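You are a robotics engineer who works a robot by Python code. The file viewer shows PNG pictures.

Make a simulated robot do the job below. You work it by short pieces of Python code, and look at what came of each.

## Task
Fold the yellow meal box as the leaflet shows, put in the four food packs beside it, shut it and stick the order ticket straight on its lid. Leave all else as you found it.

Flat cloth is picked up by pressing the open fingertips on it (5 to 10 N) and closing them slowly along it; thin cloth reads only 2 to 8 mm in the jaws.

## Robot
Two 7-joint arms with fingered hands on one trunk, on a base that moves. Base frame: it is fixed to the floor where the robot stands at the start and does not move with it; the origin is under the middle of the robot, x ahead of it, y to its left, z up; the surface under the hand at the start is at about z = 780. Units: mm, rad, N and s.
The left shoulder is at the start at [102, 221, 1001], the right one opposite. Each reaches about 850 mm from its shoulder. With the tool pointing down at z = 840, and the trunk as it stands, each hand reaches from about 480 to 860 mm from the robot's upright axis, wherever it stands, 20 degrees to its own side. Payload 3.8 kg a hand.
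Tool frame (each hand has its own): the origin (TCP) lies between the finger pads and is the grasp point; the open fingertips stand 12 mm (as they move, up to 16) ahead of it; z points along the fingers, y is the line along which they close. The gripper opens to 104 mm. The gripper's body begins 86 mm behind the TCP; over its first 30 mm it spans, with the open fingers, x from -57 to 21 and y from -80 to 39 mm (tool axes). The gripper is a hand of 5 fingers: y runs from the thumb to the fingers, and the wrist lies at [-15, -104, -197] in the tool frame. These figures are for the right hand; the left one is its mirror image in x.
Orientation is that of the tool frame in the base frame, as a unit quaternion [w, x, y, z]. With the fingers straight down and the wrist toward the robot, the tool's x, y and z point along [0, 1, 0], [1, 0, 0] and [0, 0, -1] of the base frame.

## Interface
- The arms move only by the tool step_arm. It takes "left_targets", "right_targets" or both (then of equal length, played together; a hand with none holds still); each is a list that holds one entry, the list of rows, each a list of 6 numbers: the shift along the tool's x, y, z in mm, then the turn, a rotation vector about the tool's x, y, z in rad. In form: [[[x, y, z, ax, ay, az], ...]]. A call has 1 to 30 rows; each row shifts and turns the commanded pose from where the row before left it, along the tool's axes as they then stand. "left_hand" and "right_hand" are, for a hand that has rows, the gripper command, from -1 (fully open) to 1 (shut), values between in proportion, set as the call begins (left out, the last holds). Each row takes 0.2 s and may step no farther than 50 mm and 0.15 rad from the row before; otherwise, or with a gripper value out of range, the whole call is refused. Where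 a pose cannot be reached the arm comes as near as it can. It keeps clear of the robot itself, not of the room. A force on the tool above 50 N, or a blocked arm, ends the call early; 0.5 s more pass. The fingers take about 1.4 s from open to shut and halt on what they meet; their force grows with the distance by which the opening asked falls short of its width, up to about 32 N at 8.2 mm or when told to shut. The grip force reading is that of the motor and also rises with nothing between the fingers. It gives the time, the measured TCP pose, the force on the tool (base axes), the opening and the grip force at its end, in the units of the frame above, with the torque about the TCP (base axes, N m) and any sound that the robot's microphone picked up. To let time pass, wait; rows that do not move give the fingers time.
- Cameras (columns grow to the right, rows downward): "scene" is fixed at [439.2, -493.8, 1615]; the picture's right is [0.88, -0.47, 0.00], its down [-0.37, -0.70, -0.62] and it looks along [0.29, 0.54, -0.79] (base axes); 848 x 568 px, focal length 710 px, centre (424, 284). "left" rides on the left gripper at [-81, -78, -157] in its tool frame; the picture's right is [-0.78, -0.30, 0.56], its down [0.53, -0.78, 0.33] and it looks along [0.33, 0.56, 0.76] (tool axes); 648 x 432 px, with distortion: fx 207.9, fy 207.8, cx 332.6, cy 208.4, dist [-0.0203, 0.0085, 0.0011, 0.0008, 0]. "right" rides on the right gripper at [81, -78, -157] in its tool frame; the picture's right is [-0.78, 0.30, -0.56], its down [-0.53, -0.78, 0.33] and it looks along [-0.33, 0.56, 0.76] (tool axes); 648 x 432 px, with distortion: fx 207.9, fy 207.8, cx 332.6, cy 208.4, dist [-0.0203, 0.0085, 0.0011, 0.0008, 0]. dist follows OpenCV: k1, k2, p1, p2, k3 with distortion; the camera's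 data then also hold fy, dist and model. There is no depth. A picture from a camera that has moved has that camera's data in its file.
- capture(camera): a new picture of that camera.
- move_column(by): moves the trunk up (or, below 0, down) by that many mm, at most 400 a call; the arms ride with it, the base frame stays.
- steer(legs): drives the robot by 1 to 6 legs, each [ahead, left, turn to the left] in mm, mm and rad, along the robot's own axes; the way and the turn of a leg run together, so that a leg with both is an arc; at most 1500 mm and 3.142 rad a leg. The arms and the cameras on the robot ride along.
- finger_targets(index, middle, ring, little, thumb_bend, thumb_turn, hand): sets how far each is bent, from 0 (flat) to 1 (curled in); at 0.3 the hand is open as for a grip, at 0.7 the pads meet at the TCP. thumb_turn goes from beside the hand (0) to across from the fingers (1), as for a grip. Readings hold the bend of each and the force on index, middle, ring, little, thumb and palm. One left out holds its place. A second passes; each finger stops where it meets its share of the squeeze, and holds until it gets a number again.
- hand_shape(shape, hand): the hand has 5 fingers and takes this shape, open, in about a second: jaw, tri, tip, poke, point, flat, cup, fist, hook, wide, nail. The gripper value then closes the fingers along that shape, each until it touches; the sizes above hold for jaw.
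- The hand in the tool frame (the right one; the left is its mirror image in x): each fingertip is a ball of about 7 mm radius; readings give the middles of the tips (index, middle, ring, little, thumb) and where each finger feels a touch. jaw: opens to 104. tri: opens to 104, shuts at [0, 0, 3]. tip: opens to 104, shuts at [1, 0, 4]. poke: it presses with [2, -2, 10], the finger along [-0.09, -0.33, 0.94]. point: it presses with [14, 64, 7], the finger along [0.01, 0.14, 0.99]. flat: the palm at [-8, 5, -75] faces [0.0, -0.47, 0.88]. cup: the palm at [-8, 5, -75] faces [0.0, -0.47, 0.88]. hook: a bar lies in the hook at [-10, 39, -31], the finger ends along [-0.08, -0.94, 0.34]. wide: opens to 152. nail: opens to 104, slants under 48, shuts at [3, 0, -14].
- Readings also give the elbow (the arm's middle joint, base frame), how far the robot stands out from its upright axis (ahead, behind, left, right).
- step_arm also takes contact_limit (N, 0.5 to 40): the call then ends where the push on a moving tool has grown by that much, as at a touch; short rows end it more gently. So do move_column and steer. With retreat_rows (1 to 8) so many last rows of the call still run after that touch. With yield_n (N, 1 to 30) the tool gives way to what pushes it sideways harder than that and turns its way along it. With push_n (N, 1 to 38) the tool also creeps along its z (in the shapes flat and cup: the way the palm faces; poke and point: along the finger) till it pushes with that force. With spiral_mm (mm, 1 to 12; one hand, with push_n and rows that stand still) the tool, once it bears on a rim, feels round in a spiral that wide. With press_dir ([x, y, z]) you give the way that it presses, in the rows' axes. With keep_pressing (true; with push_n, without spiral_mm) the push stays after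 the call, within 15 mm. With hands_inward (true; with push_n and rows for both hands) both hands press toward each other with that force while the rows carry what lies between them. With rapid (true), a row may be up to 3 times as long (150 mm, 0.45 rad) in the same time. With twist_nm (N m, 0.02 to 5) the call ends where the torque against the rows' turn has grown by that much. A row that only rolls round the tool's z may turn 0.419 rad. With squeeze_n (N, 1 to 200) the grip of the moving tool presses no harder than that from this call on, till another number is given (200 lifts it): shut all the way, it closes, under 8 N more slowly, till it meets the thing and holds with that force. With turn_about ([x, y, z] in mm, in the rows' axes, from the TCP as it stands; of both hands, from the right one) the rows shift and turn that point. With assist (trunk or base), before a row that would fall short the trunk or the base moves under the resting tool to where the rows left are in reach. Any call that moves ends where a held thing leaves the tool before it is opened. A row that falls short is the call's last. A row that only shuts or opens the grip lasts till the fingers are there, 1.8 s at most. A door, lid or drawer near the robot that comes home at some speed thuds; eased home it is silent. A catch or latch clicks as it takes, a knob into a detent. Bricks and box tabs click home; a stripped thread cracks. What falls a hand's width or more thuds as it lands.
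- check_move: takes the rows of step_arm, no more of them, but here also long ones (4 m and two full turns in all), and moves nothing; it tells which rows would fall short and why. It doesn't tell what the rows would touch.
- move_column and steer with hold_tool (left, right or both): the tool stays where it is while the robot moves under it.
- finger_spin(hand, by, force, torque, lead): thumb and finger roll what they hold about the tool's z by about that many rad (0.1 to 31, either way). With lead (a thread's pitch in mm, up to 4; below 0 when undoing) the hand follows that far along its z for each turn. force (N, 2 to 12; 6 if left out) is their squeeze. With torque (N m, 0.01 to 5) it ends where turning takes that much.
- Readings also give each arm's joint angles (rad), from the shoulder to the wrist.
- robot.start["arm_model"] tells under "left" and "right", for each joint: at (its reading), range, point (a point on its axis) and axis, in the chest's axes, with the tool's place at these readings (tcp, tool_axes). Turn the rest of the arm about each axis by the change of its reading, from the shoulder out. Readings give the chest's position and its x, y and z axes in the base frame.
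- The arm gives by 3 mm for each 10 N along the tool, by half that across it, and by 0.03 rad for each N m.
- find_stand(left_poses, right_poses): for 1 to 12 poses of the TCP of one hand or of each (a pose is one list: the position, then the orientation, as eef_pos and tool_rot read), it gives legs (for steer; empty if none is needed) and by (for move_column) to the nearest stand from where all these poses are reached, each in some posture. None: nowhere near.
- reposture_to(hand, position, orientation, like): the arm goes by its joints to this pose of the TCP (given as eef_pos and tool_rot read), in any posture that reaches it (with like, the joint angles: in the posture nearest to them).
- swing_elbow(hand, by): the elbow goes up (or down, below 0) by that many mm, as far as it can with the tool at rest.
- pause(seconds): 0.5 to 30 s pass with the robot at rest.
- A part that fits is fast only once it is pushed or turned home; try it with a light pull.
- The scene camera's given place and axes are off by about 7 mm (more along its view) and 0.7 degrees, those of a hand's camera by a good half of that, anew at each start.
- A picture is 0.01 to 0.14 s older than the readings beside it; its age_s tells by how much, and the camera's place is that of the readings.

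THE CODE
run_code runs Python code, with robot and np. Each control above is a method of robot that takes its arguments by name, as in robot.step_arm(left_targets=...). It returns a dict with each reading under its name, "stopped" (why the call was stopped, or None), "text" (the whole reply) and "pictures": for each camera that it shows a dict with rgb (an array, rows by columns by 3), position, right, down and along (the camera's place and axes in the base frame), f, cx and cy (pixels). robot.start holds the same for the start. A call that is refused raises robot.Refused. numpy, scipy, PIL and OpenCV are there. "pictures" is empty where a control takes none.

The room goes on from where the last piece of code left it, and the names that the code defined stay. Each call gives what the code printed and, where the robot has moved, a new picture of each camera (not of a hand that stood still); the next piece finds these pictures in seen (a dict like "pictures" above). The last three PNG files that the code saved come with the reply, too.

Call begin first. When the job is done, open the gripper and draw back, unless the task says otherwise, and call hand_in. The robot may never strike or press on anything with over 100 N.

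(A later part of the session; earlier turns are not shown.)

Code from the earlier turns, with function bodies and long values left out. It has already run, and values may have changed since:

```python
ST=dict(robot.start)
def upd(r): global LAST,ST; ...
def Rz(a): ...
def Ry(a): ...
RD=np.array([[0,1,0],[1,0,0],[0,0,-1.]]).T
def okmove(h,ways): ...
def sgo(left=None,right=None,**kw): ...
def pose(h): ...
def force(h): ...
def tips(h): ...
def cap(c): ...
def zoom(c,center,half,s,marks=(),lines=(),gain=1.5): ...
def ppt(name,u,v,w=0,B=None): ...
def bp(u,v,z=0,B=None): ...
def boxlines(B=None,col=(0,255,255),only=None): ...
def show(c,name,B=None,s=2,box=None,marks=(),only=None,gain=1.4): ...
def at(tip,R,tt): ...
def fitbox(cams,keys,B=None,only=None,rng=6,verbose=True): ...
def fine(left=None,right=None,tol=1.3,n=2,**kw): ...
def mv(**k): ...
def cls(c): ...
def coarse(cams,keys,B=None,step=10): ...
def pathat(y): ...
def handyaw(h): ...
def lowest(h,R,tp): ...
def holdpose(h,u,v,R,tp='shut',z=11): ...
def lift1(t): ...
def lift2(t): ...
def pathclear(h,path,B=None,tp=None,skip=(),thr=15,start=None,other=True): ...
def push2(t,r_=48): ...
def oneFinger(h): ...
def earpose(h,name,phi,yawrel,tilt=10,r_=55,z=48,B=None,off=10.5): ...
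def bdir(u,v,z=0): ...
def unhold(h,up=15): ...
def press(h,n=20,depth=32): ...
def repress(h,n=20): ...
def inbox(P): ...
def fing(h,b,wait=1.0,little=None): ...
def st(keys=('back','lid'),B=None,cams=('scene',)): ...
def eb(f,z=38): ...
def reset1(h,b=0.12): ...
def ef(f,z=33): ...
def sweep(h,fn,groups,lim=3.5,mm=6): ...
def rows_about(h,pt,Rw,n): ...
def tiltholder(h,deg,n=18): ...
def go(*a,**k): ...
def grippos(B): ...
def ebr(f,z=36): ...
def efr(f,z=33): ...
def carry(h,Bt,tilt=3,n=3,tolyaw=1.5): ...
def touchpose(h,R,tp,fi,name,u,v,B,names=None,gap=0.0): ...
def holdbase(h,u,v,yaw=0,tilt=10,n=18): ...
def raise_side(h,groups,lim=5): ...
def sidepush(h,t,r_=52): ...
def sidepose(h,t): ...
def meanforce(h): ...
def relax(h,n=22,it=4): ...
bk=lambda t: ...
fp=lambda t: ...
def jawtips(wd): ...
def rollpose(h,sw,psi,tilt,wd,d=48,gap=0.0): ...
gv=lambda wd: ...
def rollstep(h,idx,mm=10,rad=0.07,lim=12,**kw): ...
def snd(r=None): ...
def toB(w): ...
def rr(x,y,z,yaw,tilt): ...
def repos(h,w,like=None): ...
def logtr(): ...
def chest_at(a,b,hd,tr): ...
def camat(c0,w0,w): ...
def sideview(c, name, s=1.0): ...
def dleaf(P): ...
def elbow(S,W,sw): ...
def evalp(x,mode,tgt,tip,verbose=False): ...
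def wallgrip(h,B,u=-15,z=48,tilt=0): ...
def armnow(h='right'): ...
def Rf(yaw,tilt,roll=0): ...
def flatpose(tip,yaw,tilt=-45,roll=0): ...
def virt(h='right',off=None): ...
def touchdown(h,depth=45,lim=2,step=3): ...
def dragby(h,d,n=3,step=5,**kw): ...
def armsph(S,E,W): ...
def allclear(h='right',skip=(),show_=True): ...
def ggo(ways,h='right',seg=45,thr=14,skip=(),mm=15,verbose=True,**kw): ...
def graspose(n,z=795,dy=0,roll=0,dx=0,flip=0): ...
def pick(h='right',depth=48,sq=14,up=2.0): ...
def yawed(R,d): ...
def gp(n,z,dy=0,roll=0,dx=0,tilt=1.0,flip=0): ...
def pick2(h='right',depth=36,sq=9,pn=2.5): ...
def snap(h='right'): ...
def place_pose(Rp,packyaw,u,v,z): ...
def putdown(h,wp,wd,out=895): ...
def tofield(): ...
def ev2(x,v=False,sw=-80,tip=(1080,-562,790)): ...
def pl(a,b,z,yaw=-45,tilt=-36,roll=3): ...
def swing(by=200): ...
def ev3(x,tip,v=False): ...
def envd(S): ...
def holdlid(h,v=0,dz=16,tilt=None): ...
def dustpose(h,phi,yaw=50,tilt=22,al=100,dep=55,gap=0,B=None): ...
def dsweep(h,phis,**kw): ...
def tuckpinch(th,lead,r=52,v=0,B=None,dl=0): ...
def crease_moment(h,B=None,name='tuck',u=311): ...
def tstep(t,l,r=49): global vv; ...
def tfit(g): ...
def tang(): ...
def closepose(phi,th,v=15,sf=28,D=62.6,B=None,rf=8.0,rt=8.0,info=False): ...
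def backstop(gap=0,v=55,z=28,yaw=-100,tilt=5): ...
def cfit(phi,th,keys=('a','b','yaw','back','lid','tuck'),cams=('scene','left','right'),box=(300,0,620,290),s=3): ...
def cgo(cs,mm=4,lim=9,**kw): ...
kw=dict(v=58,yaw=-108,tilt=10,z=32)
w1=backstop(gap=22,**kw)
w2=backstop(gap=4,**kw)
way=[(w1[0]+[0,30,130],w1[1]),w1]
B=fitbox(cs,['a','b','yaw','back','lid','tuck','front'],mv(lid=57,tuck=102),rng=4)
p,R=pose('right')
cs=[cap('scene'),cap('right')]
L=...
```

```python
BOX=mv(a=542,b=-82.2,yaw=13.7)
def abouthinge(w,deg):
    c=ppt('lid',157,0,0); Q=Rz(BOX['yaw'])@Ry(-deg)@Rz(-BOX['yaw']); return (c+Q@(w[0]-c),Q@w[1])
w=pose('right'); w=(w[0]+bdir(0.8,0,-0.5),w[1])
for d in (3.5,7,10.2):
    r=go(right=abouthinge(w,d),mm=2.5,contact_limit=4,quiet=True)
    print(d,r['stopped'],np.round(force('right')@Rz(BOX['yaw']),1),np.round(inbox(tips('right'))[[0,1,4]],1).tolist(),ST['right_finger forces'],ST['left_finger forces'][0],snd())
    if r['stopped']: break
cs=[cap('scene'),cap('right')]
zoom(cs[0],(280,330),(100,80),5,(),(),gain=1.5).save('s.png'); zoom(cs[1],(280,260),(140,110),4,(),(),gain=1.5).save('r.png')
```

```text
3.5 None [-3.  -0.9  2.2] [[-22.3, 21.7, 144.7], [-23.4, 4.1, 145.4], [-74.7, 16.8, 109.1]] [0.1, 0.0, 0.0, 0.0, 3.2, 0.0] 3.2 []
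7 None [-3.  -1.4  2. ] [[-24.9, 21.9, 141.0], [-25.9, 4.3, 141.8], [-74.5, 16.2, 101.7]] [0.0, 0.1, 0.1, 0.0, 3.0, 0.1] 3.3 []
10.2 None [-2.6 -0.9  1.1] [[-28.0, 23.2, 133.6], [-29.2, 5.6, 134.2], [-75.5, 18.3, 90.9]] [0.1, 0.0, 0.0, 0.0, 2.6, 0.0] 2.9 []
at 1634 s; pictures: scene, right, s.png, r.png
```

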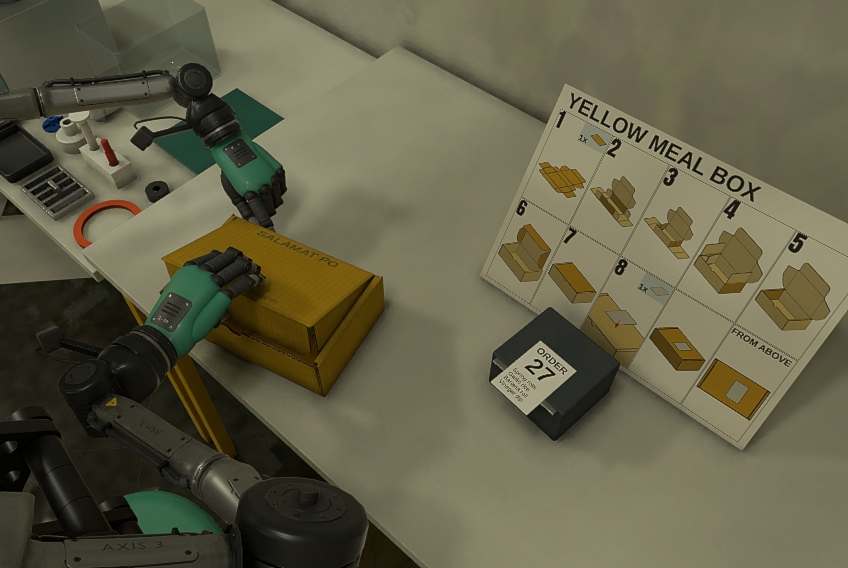

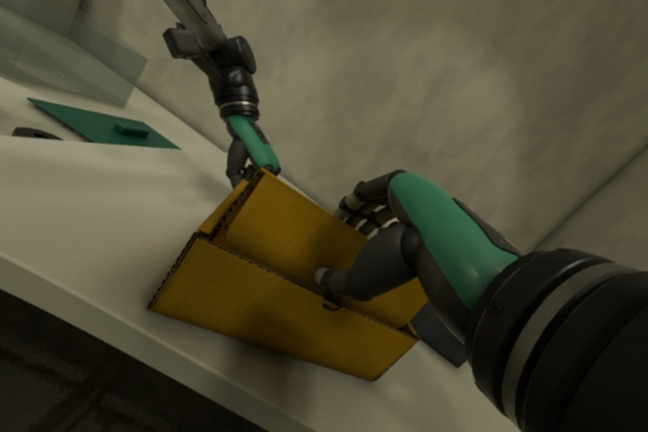

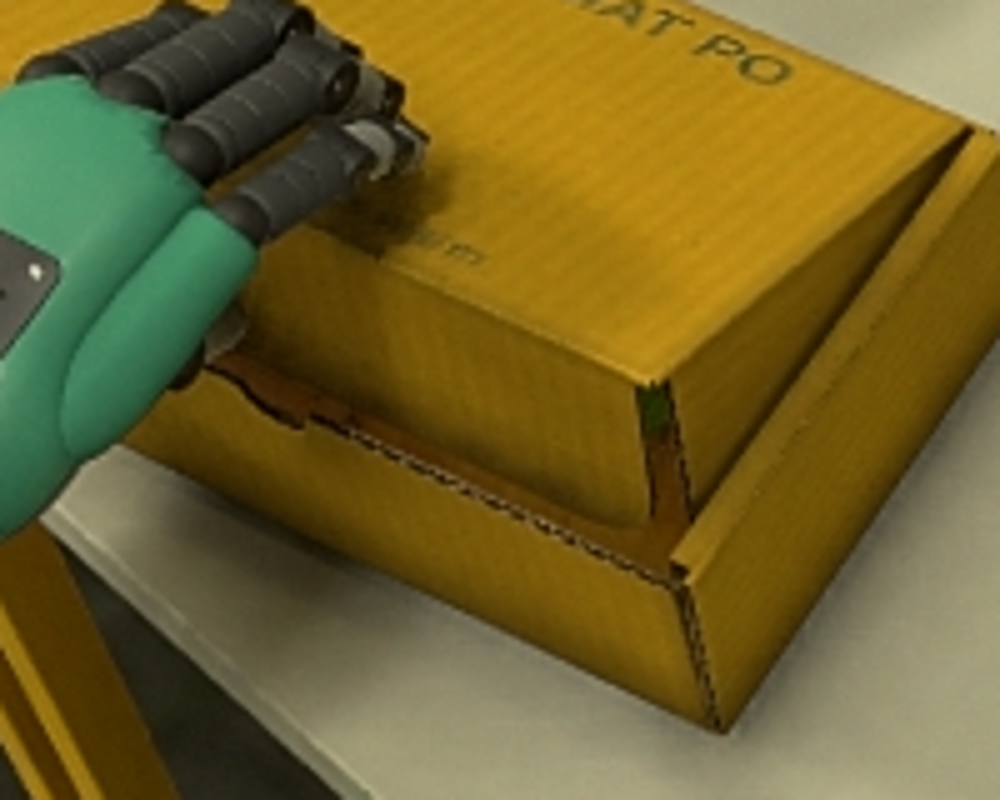

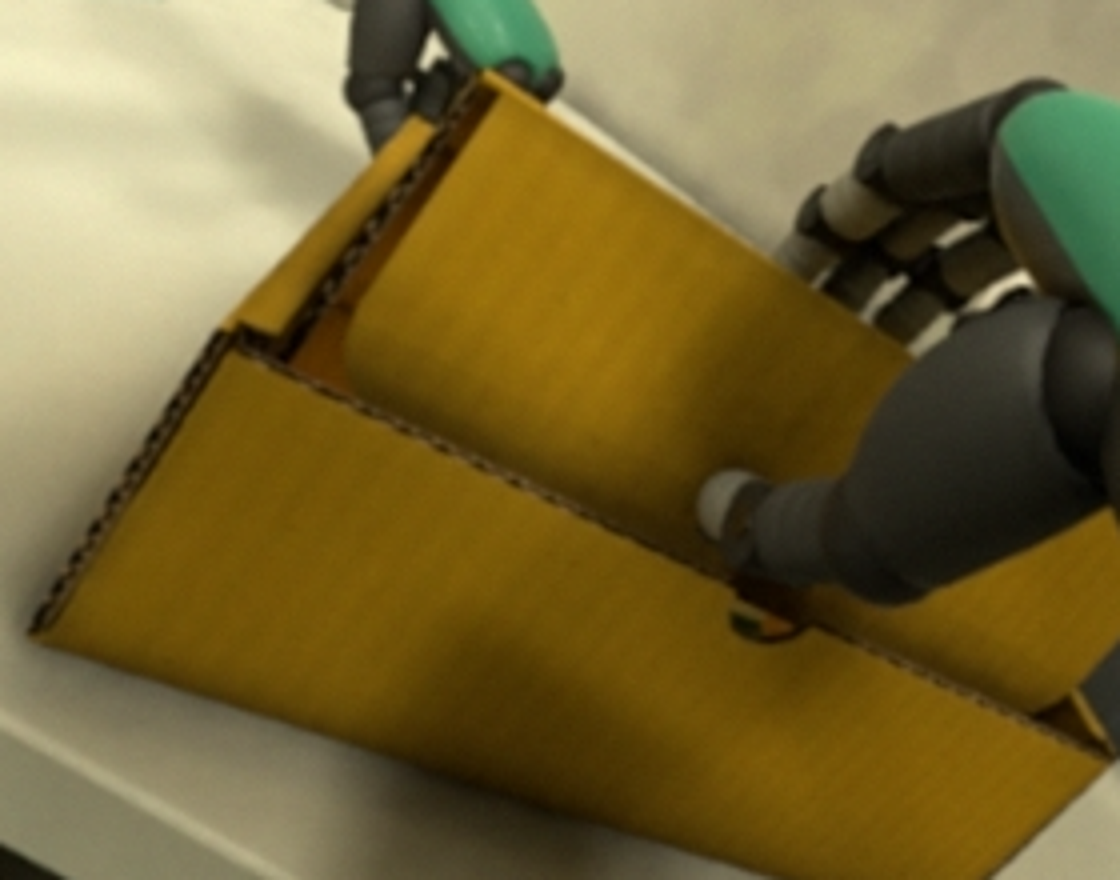

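```python
def fpose(u,z,tilt,v=17):
    R=Rz(BOX['yaw'])@Ry(-tilt)@RD; return at(bp(u,v,z),R,[0,31.3,4.3])
def rep(r): print(r['stopped'],np.round(force('right')@Rz(BOX['yaw']),1),np.round(inbox(tips('right'))[[0,1,4]],1).tolist(),ST['right_finger forces'],ST['left_finger forces'][0],snd())
for u,z,t in((-24,127,34),(-21.5,121,27.5),(-21.5,116,22)):
    r=go(right=fpose(u,z,t),mm=2.5,rad=0.05,contact_limit=5,quiet=True); rep(r)
    if r['stopped']: break
cs=[cap('scene'),cap('right')]
zoom(cs[0],(280,330),(100,80),5,(),(),gain=1.5).save('s.png'); zoom(cs[1],(280,260),(140,110),4,(),(),gain=1.5).save('r.png')
```

```text
None [-1.7  0.7  2. ] [[-23.6, 23.0, 128.2], [-24.6, 6.6, 127.7], [-78.8, 17.5, 91.7]] [0.8, 1.3, 0.1, 0.1, 2.5, 0.1] 2.7 []
None [-3.   0.9  1.9] [[-22.3, 22.7, 121.2], [-22.6, 4.5, 122.0], [-78.9, 16.7, 92.8]] [0.3, 2.6, 0.1, 0.0, 2.5, 0.1] 3.2 []
None [-2.4 -0.8  2. ] [[-21.4, 23.2, 115.2], [-21.4, 6.4, 115.8], [-81.3, 16.7, 92.3]] [0.6, 2.7, 0.0, 0.1, 2.2, 0.0] 2.7 []
at 1638 s; pictures: scene, right, s.png, r.png
```

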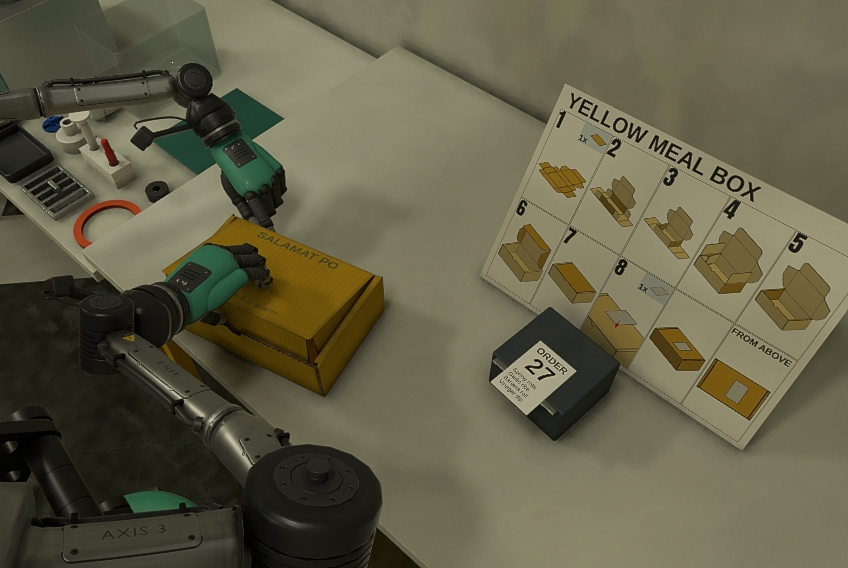

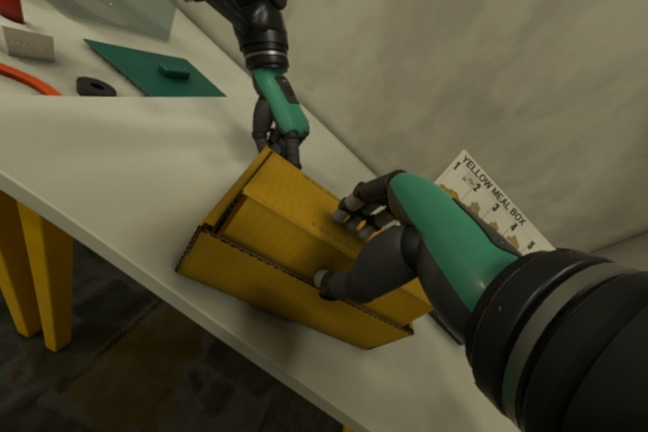

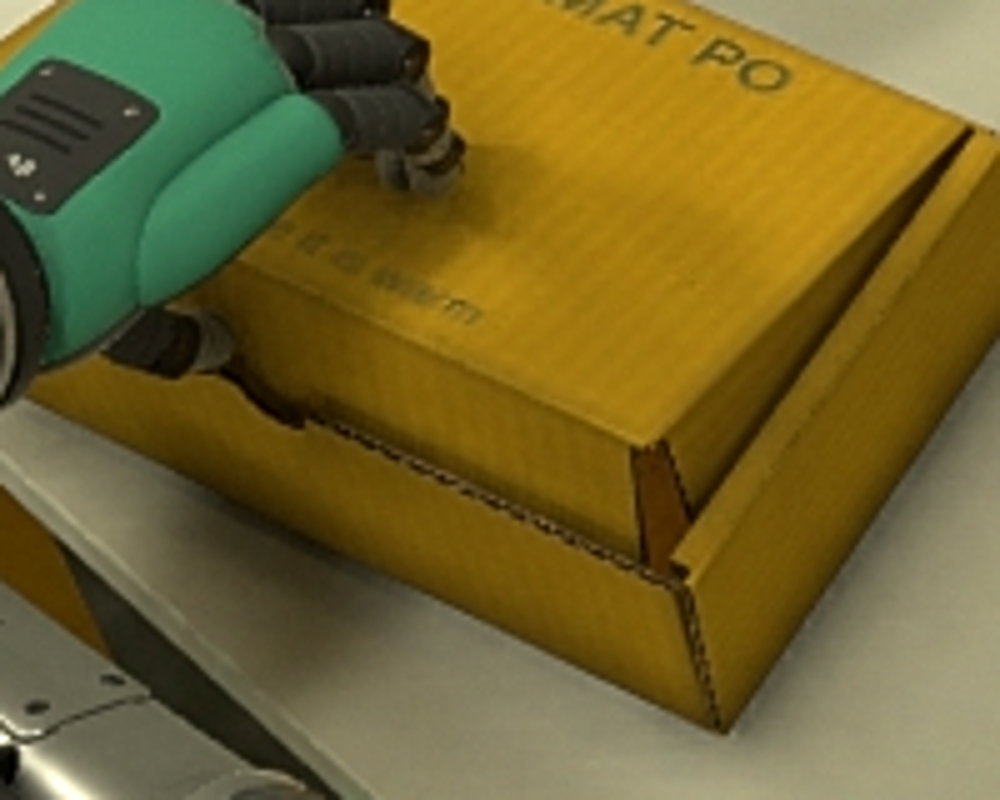

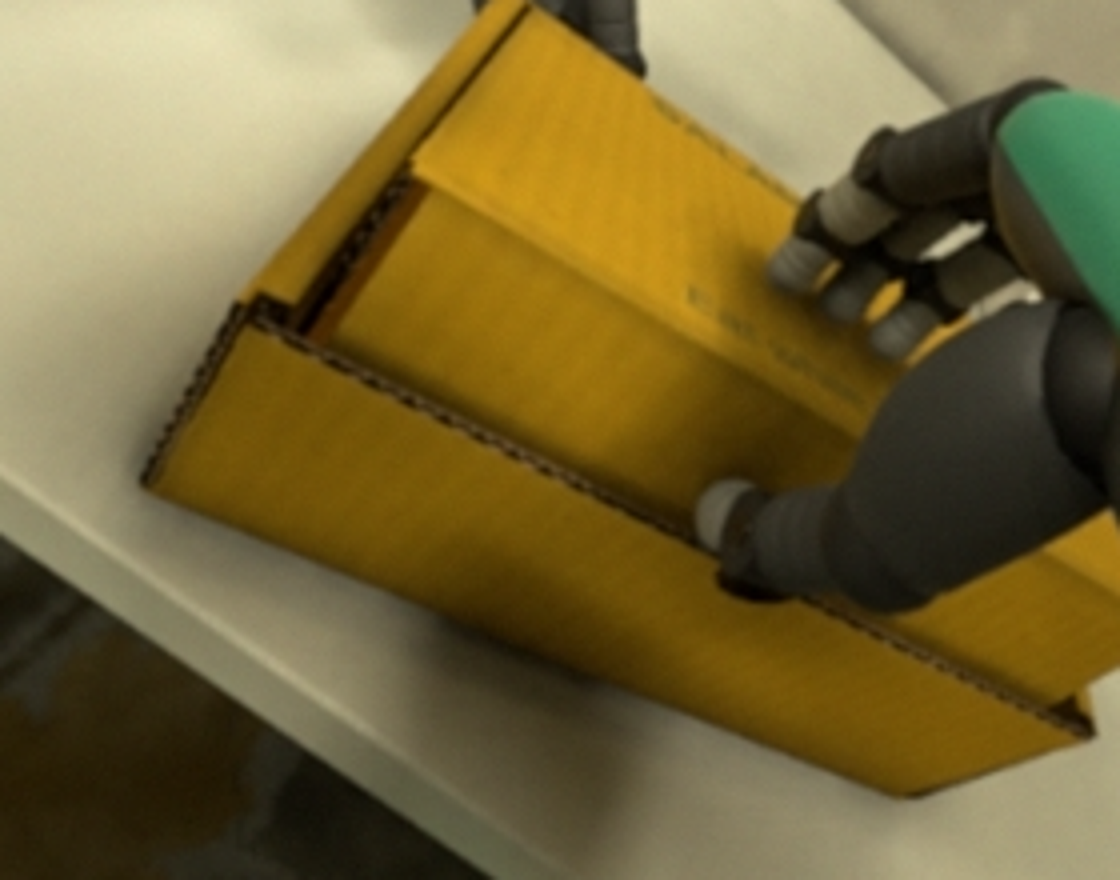

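```python
for u,z,t in((-34,117,20),(-47,116,18),(-49,107,18),(-50,98,18),(-50,91,18),(-50,87,18)):
    r=go(right=fpose(u,z,t,v=10),mm=3,rad=0.05,contact_limit=6,quiet=True); rep(r)
    if r['stopped']: break
cs=[cap('scene'),cap('right')]
zoom(cs[0],(280,320),(120,90),4.5,(),(),gain=1.5).save('s.png'); zoom(cs[1],(280,240),(140,110),4,(),(),gain=1.5).save('r.png')
```

```text
t 1639.5 stopped: stopped in row 6 (right hand): the held thing left the tool; the commanded pose is now the measured one
  right [480.5 -84.7 889.9] z [ 0.34  0.08 -0.94] y [0.91 0.22 0.35] F [-0.4  0.   0.3] w 46.7 ff [0.1, 0.7, 0.0, 0.0, 0.1, 0.0]
  > stops so far: 1
  > stopped in row 6 (right hand): the held thing left the tool; the commanded pose is now the measured one
  ! right off by 5.0 mm 0.4 deg
stopped in row 6 (right hand): the held thing left the tool; the commanded pose is now the measured one [-0.4  0.1  0.3] [[-29.8, 17.6, 116.2], [-30.4, 1.2, 116.8], [-88.0, 13.2, 96.4]] [0.1, 0.7, 0.0, 0.0, 0.1, 0.0] 0.1 []
at 1639 s; pictures: scene, right, left, s.png, r.png
```

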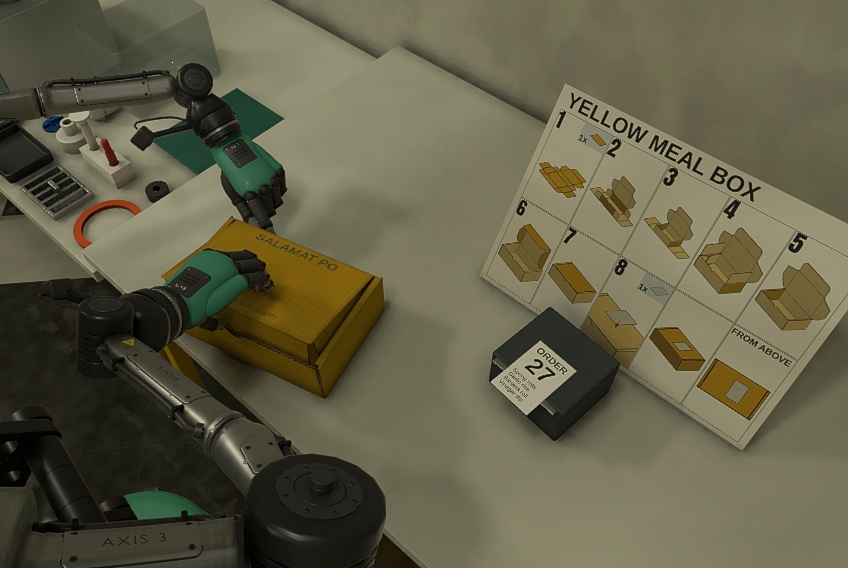

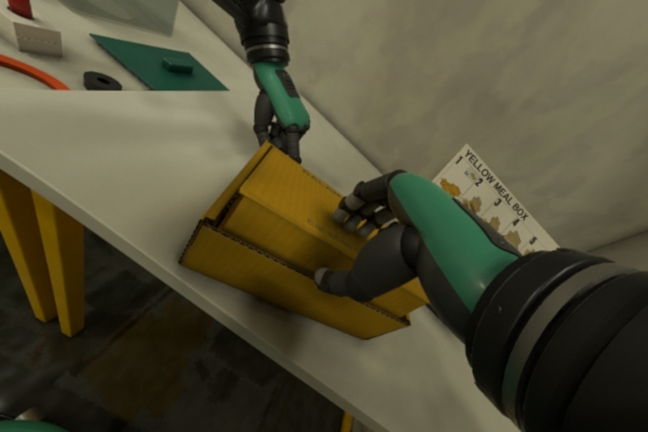

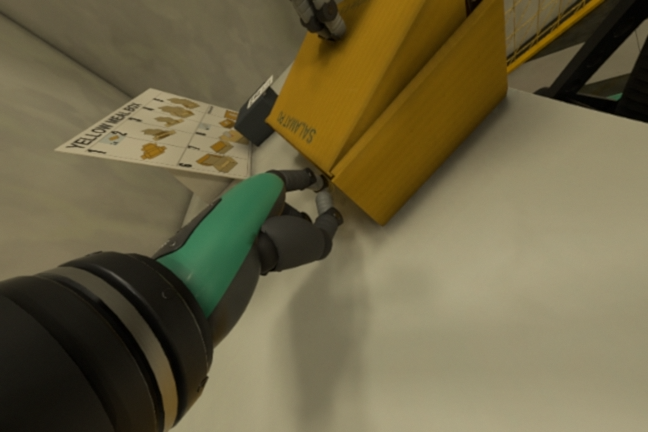

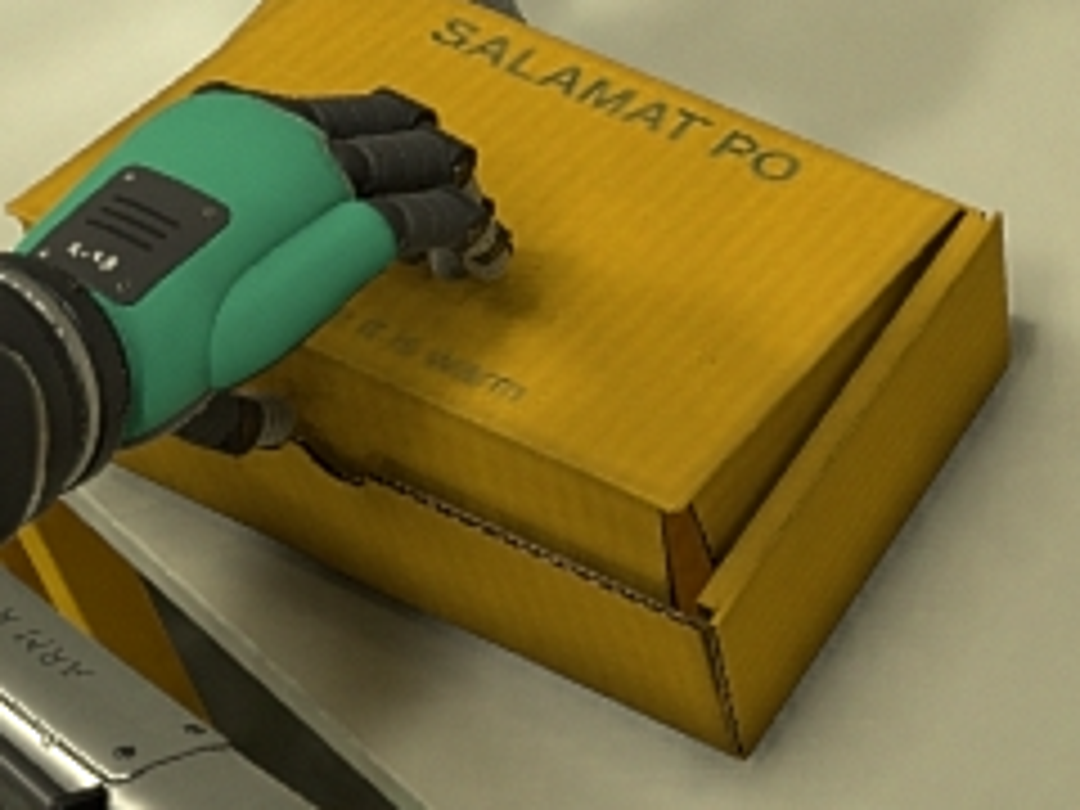

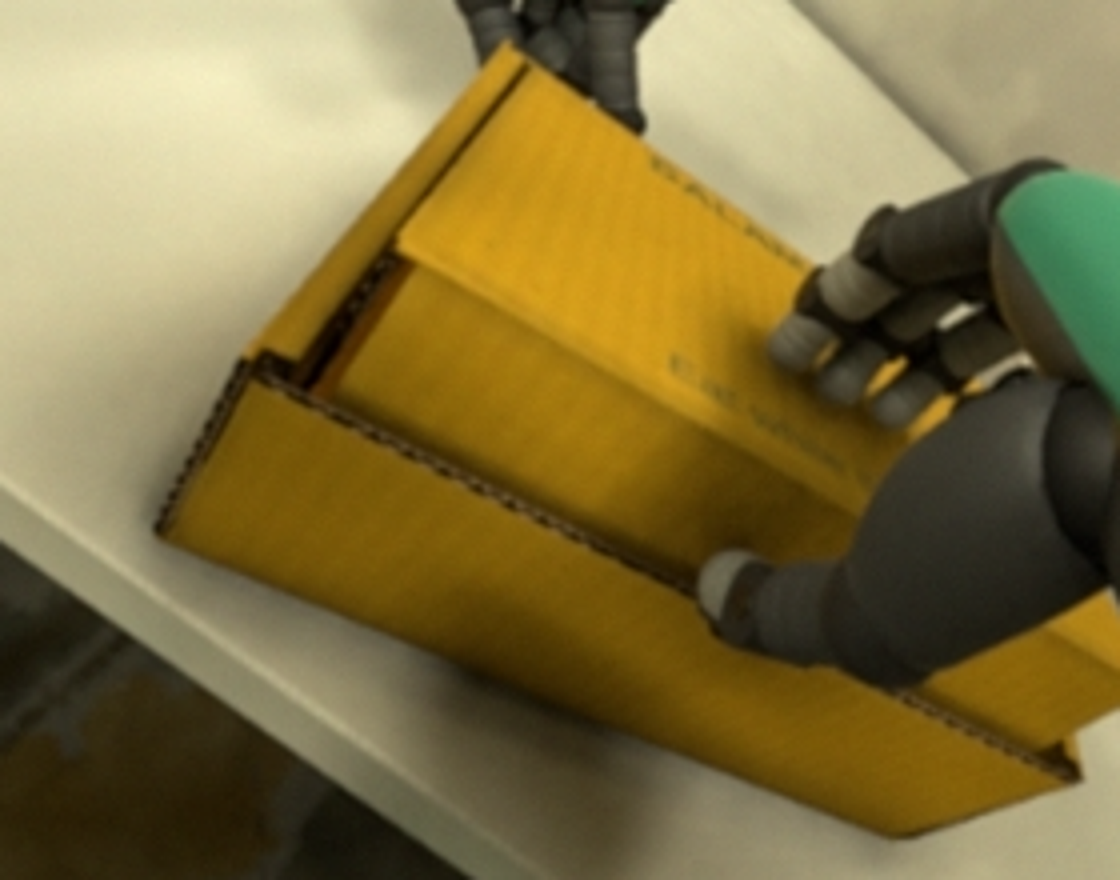

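```python
for u,z,t in((-47,116,18),(-49,107,18),(-50,98,18),(-50,91,18),(-50,87,18)):
    r=go(right=fpose(u,z,t,v=10),mm=3,rad=0.05,contact_limit=6,quiet=True); rep(r)
    if r['stopped']: break
cs=[cap('scene'),cap('right')]
zoom(cs[0],(280,320),(120,90),4.5,(),(),gain=1.5).save('s.png'); zoom(cs[1],(280,240),(140,110),4,(),(),gain=1.5).save('r.png')
```

```text
None [ 1.2 -0.1  1.7] [[-48.9, 16.5, 114.8], [-49.5, 0.1, 115.4], [-109.0, 10.7, 96.8]] [0.0, 1.9, 0.0, 0.0, 0.1, 0.0] 0.0 []
None [ 0.4 -1.1  2. ] [[-50.0, 15.3, 105.9], [-51.8, -0.9, 105.7], [-110.3, 9.5, 88.5]] [0.0, 1.7, 0.0, 0.0, 0.0, 0.0] 0.1 []
  ! right off by 3.9 mm 0.3 deg
None [-0.1  0.8  1.5] [[-47.9, 14.6, 100.5], [-46.8, -2.2, 101.4], [-108.1, 8.8, 82.9]] [0.0, 1.5, 0.0, 0.1, 0.0, 0.0] 0.1 []
None [ 1.1 -0.9  2.2] [[-50.0, 17.2, 89.1], [-48.9, 0.4, 90.1], [-110.1, 11.4, 71.3]] [0.1, 1.5, 0.0, 0.1, 0.0, 0.0] 0.0 []
None [0.5 1.4 0.8] [[-49.5, 14.9, 85.5], [-49.6, -1.5, 86.1], [-109.8, 9.0, 68.3]] [0.1, 1.4, 0.0, 0.0, 0.0, 0.0] 0.1 []
at 1645 s; pictures: scene, right, s.png, r.png
```

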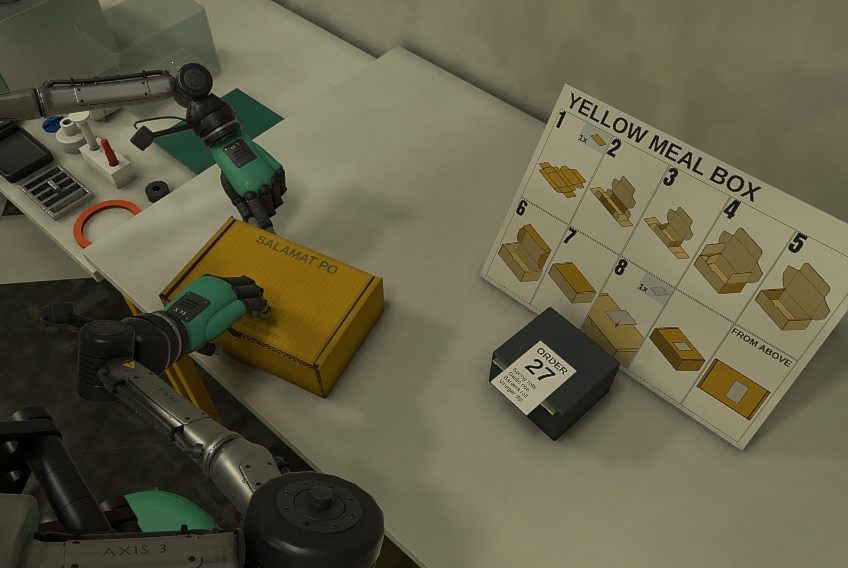

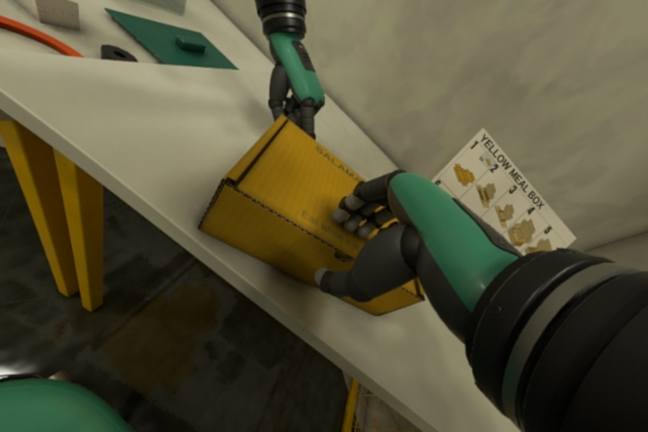

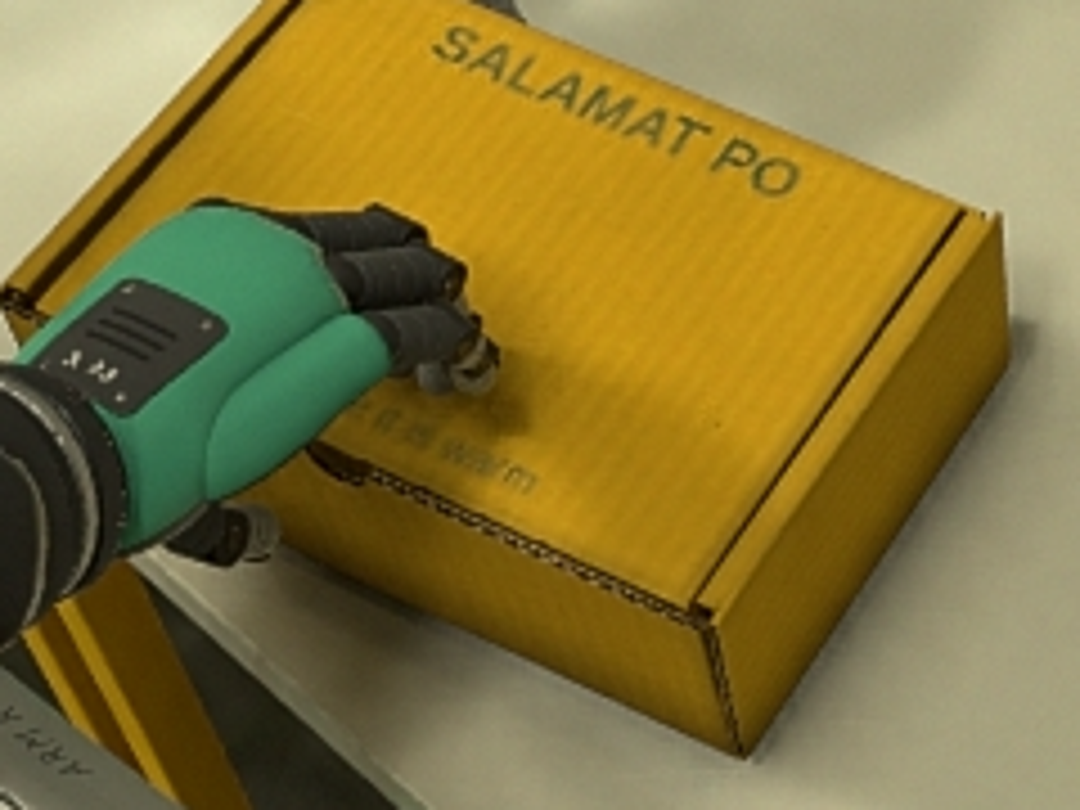

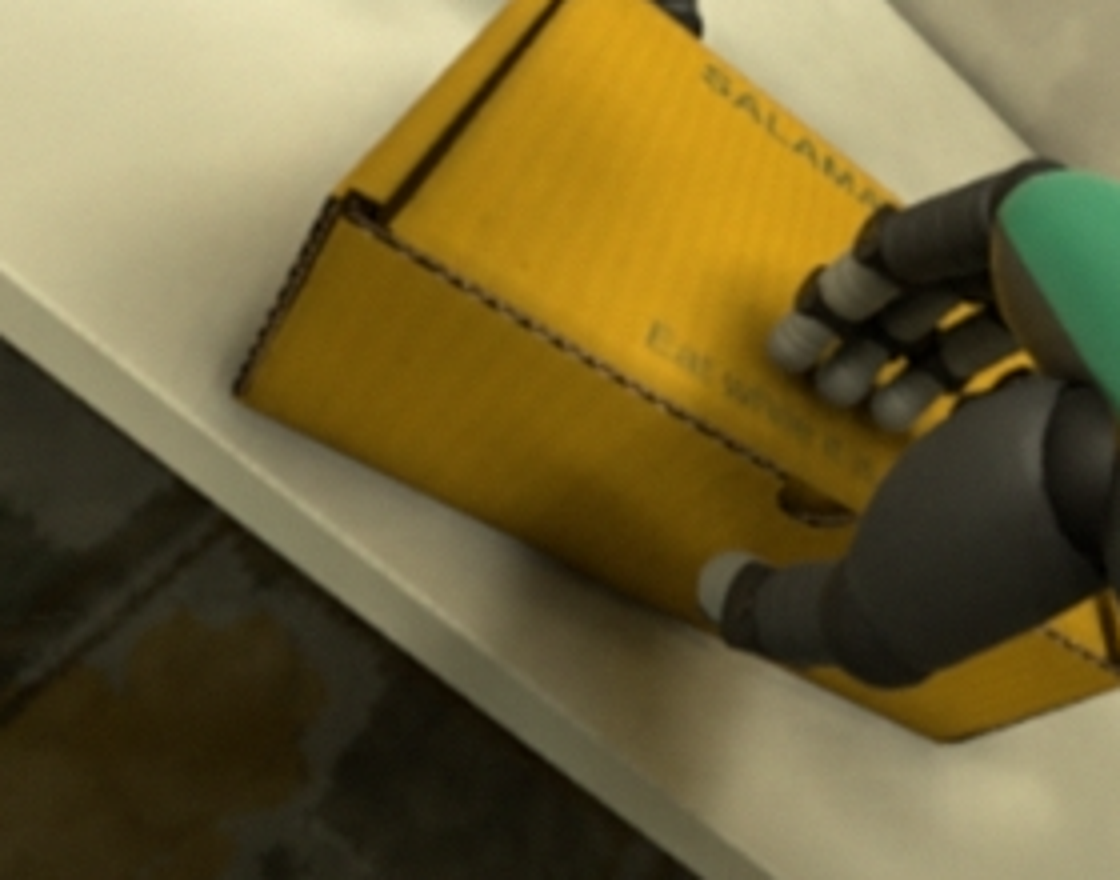

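```python
r=go(right=fpose(-50,76,18,v=10),mm=1,contact_limit=5,quiet=True); rep(r)
upd(robot.pause(seconds=1.5)); rep(LAST)
for z in (84,88,94,130):
    r=go(right=fpose(-50,z,18,v=10),mm=2 if z<100 else 10,quiet=True); rep(r)
upd(robot.pause(seconds=2))
cs=[cap('scene'),cap('right'),cap('left')]
zoom(cs[0],(280,310),(125,100),4.2,(),(),gain=1.5).save('s.png'); zoom(cs[1],(300,260),(140,110),4,(),(),gain=1.5).save('r.png'); zoom(cs[2],(400,115),(140,115),4,(),(),gain=1.5).save('l.png')
```

```text
t 1646.6 stopped: stopped in row 5 (right hand): the force on the tool changed by as much as was asked; the commanded pose now lies on the row's line, as far along as the tool got
  right [460.7 -93.3 860.3] z [ 0.3   0.07 -0.95] y [0.92 0.23 0.31] F [ 0.3 -0.5  1.1] w 47.7 ff [0.1, 1.6, 0.0, 0.0, 0.2, 0.0]
  > stops so far: 1
  > stopped in row 5 (right hand): the force on the tool changed by as much as was asked; the commanded pose now lies on the row's line, as far along as the tool got
  ! right off by 10.0 mm 0.3 deg
stopped in row 5 (right hand): the force on the tool changed by as much as was asked; the commanded pose now lies on the row's line, as far along as the tool got [ 0.2 -0.6  1.1] [[-50.8, 14.1, 85.5], [-50.9, -2.3, 86.1], [-110.9, 8.3, 67.7]] [0.1, 1.6, 0.0, 0.0, 0.2, 0.0] 0.1 []
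None [-0.   0.1  1.8] [[-51.1, 16.1, 84.1], [-51.2, -0.3, 84.7], [-111.3, 10.2, 66.3]] [0.0, 1.8, 0.0, 0.0, 0.1, 0.0] 0.0 []
None [-0.4  0.4  0.8] [[-50.9, 15.7, 84.0], [-51.0, -0.7, 84.5], [-111.1, 9.9, 66.4]] [0.1, 0.7, 0.0, 0.0, 0.0, 0.0] 0.1 []
  ! right off by 3.0 mm 0.6 deg
None [ 0.4 -0.3 -0.7] [[-50.4, 12.5, 87.4], [-49.6, -3.5, 89.3], [-110.8, 6.9, 70.4]] [0.0, 0.0, 0.0, 0.0, 0.0, 0.0] 0.0 []
None [0.1 0.4 0.6] [[-51.5, 16.4, 93.3], [-52.4, -0.1, 94.5], [-111.7, 10.5, 75.5]] [0.0, 0.0, 0.0, 0.0, 0.1, 0.0] 0.1 []
None [-0.7 -1.  -0.3] [[-50.4, 15.9, 130.5], [-51.2, -0.6, 131.7], [-110.6, 10.1, 112.7]] [0.0, 0.0, 0.0, 0.0, 0.1, 0.0] 0.0 []
at 1654 s; pictures: scene, right, s.png, r.png, l.png
```

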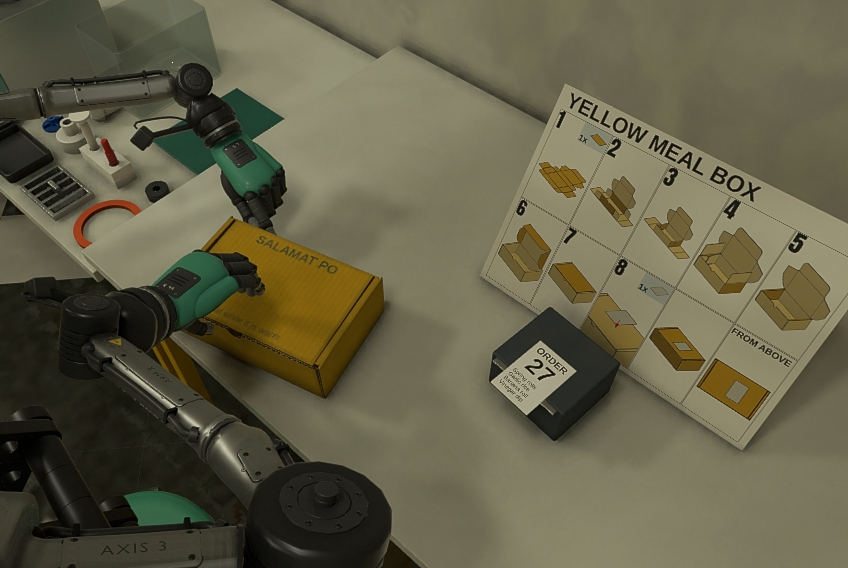

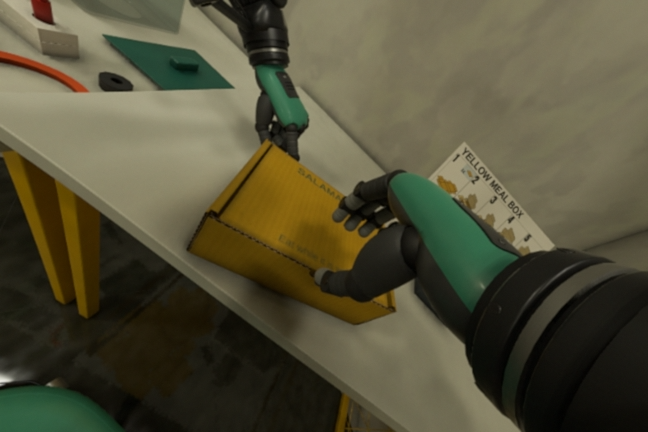

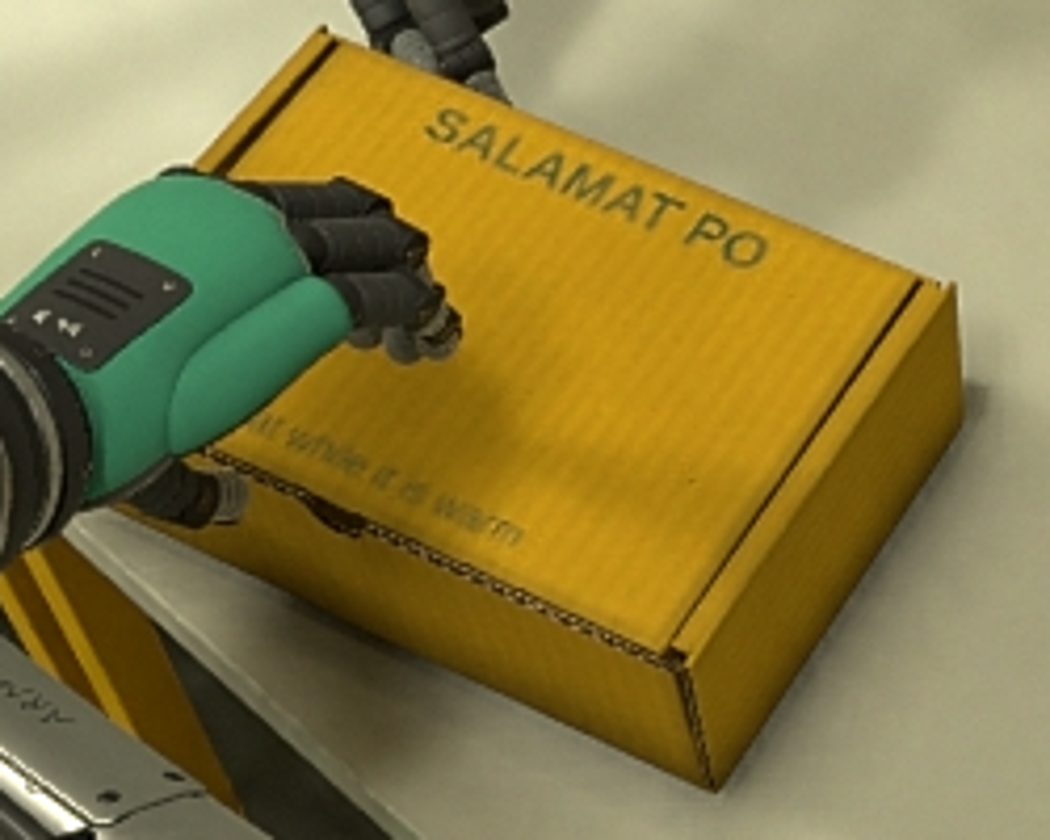

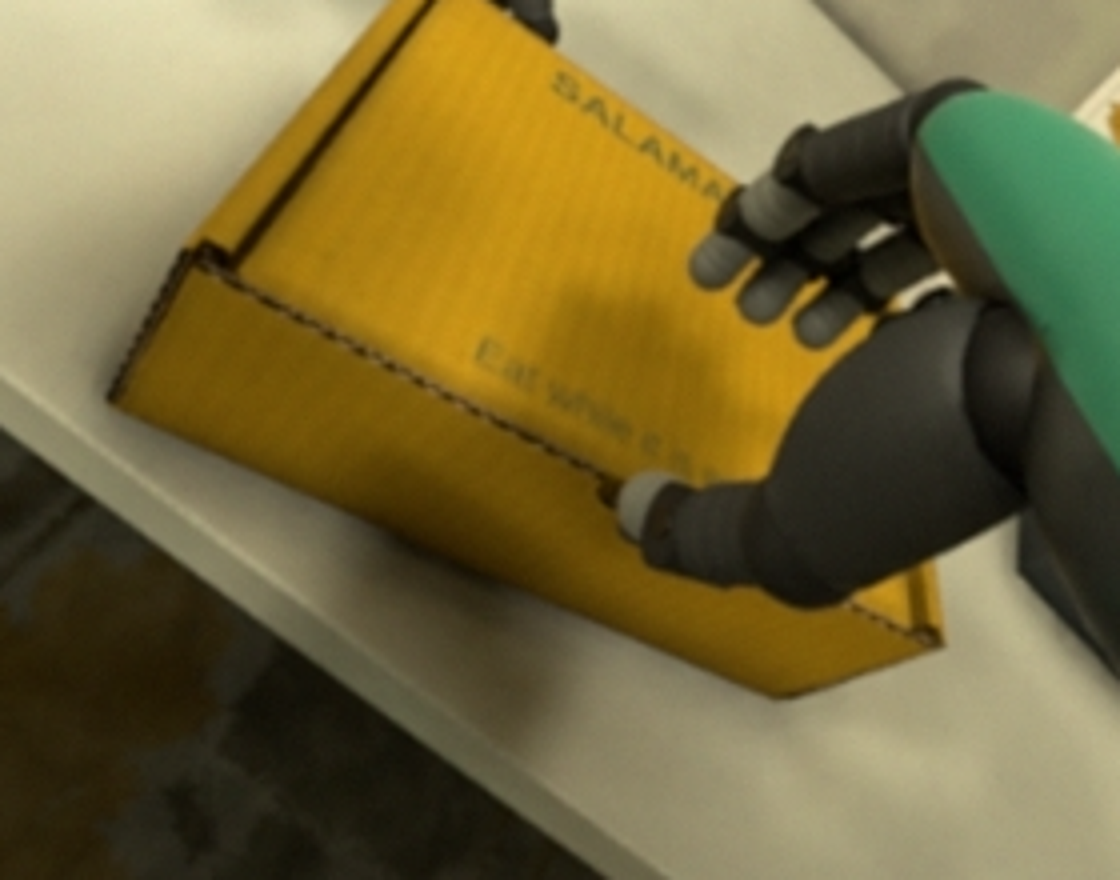

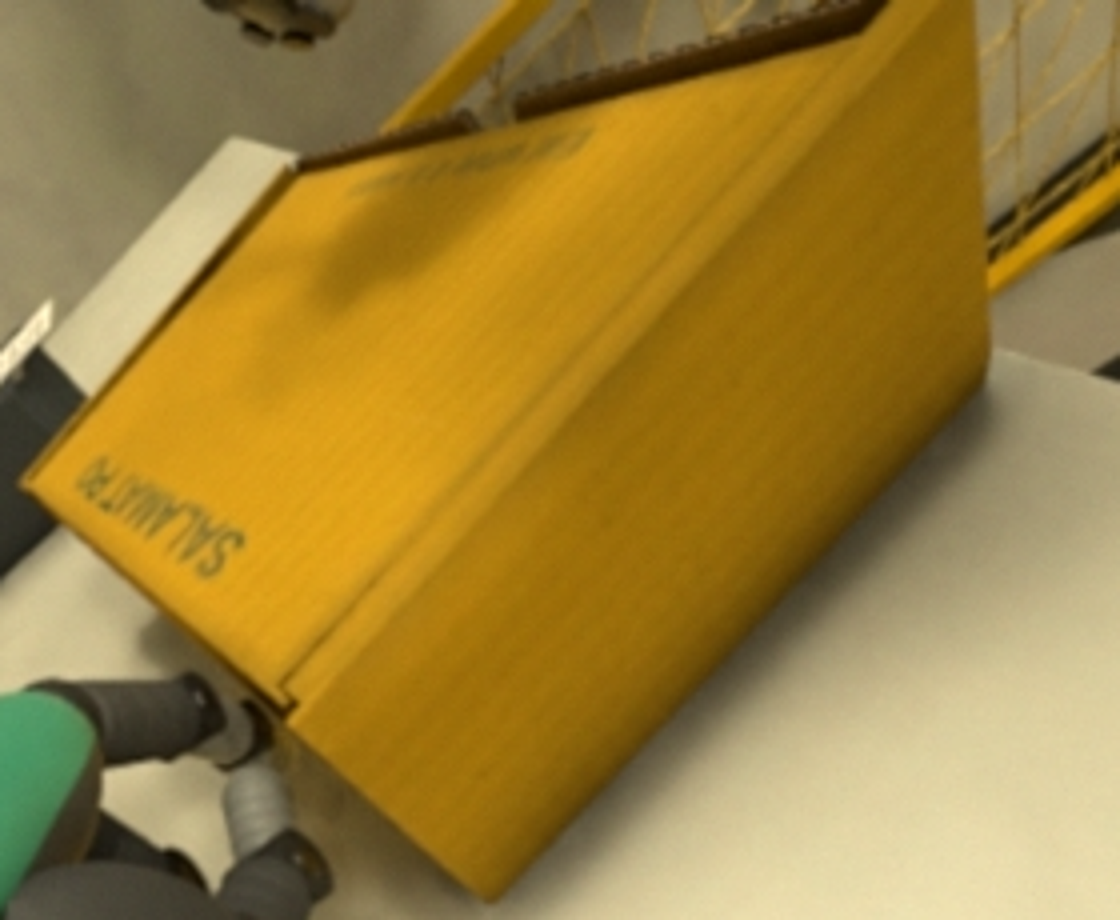

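```python
BOX=mv(lid=91,tuck=88,back=90)
p,R=pose('left')
ggo([(p+bdir(18,5,0),R),(p+bdir(20,40,140),R),(np.array([600,190,1020.]),Rf(-60,15))],'left',seg=120,mm=20,thr=-3,verbose=False)
p,R=pose('right')
w=(np.array([560,-430,960.]),Rf(0,35))
print(pathclear('right',[(p+[10,-30,70],R),w],thr=40))
ggo([(p+[10,-30,70],R),w],'right',seg=110,mm=22,thr=10)
BOX=fitbox([cap('scene'),cap('left')],['a','b','yaw'],BOX,only=['base','front','sL','sR','back'],rng=4)
c=cap('right'); show(c,'r.png',False,s=2)
show(cap('scene'),'s.png',False,s=4,box=(470,240,790,460))
```

```text
! left off by 4.1 mm 0.2 deg
{}
  E [ 288. -500. 1166.] W [ 320. -175. 1130.] L 276 {} [1.42, 0.75, -1.73, 2.42, 0.27, -1.32, 1.5]
  E [ 204. -560. 1181.] W [ 332. -265. 1109.] L 271 {} [1.42, 1.1, -1.79, 2.44, 0.09, -1.06, 1.49]
  E [ 127. -583. 1192.] W [ 344. -358. 1087.] L 296 {} [1.35, 1.38, -1.76, 2.35, -0.08, -0.77, 1.56]
  ! right off by 3.1 mm 0.4 deg
  E [  96. -586. 1198.] W [ 360. -447. 1059.] L 352 {} [1.25, 1.48, -1.7, 2.13, -0.4, -0.55, 1.86]
{'a': 538.5, 'b': -84.7, 'yaw': 14.6} n 217 med 0.38
at 1665 s; pictures: scene, right, left, r.png, s.png
```

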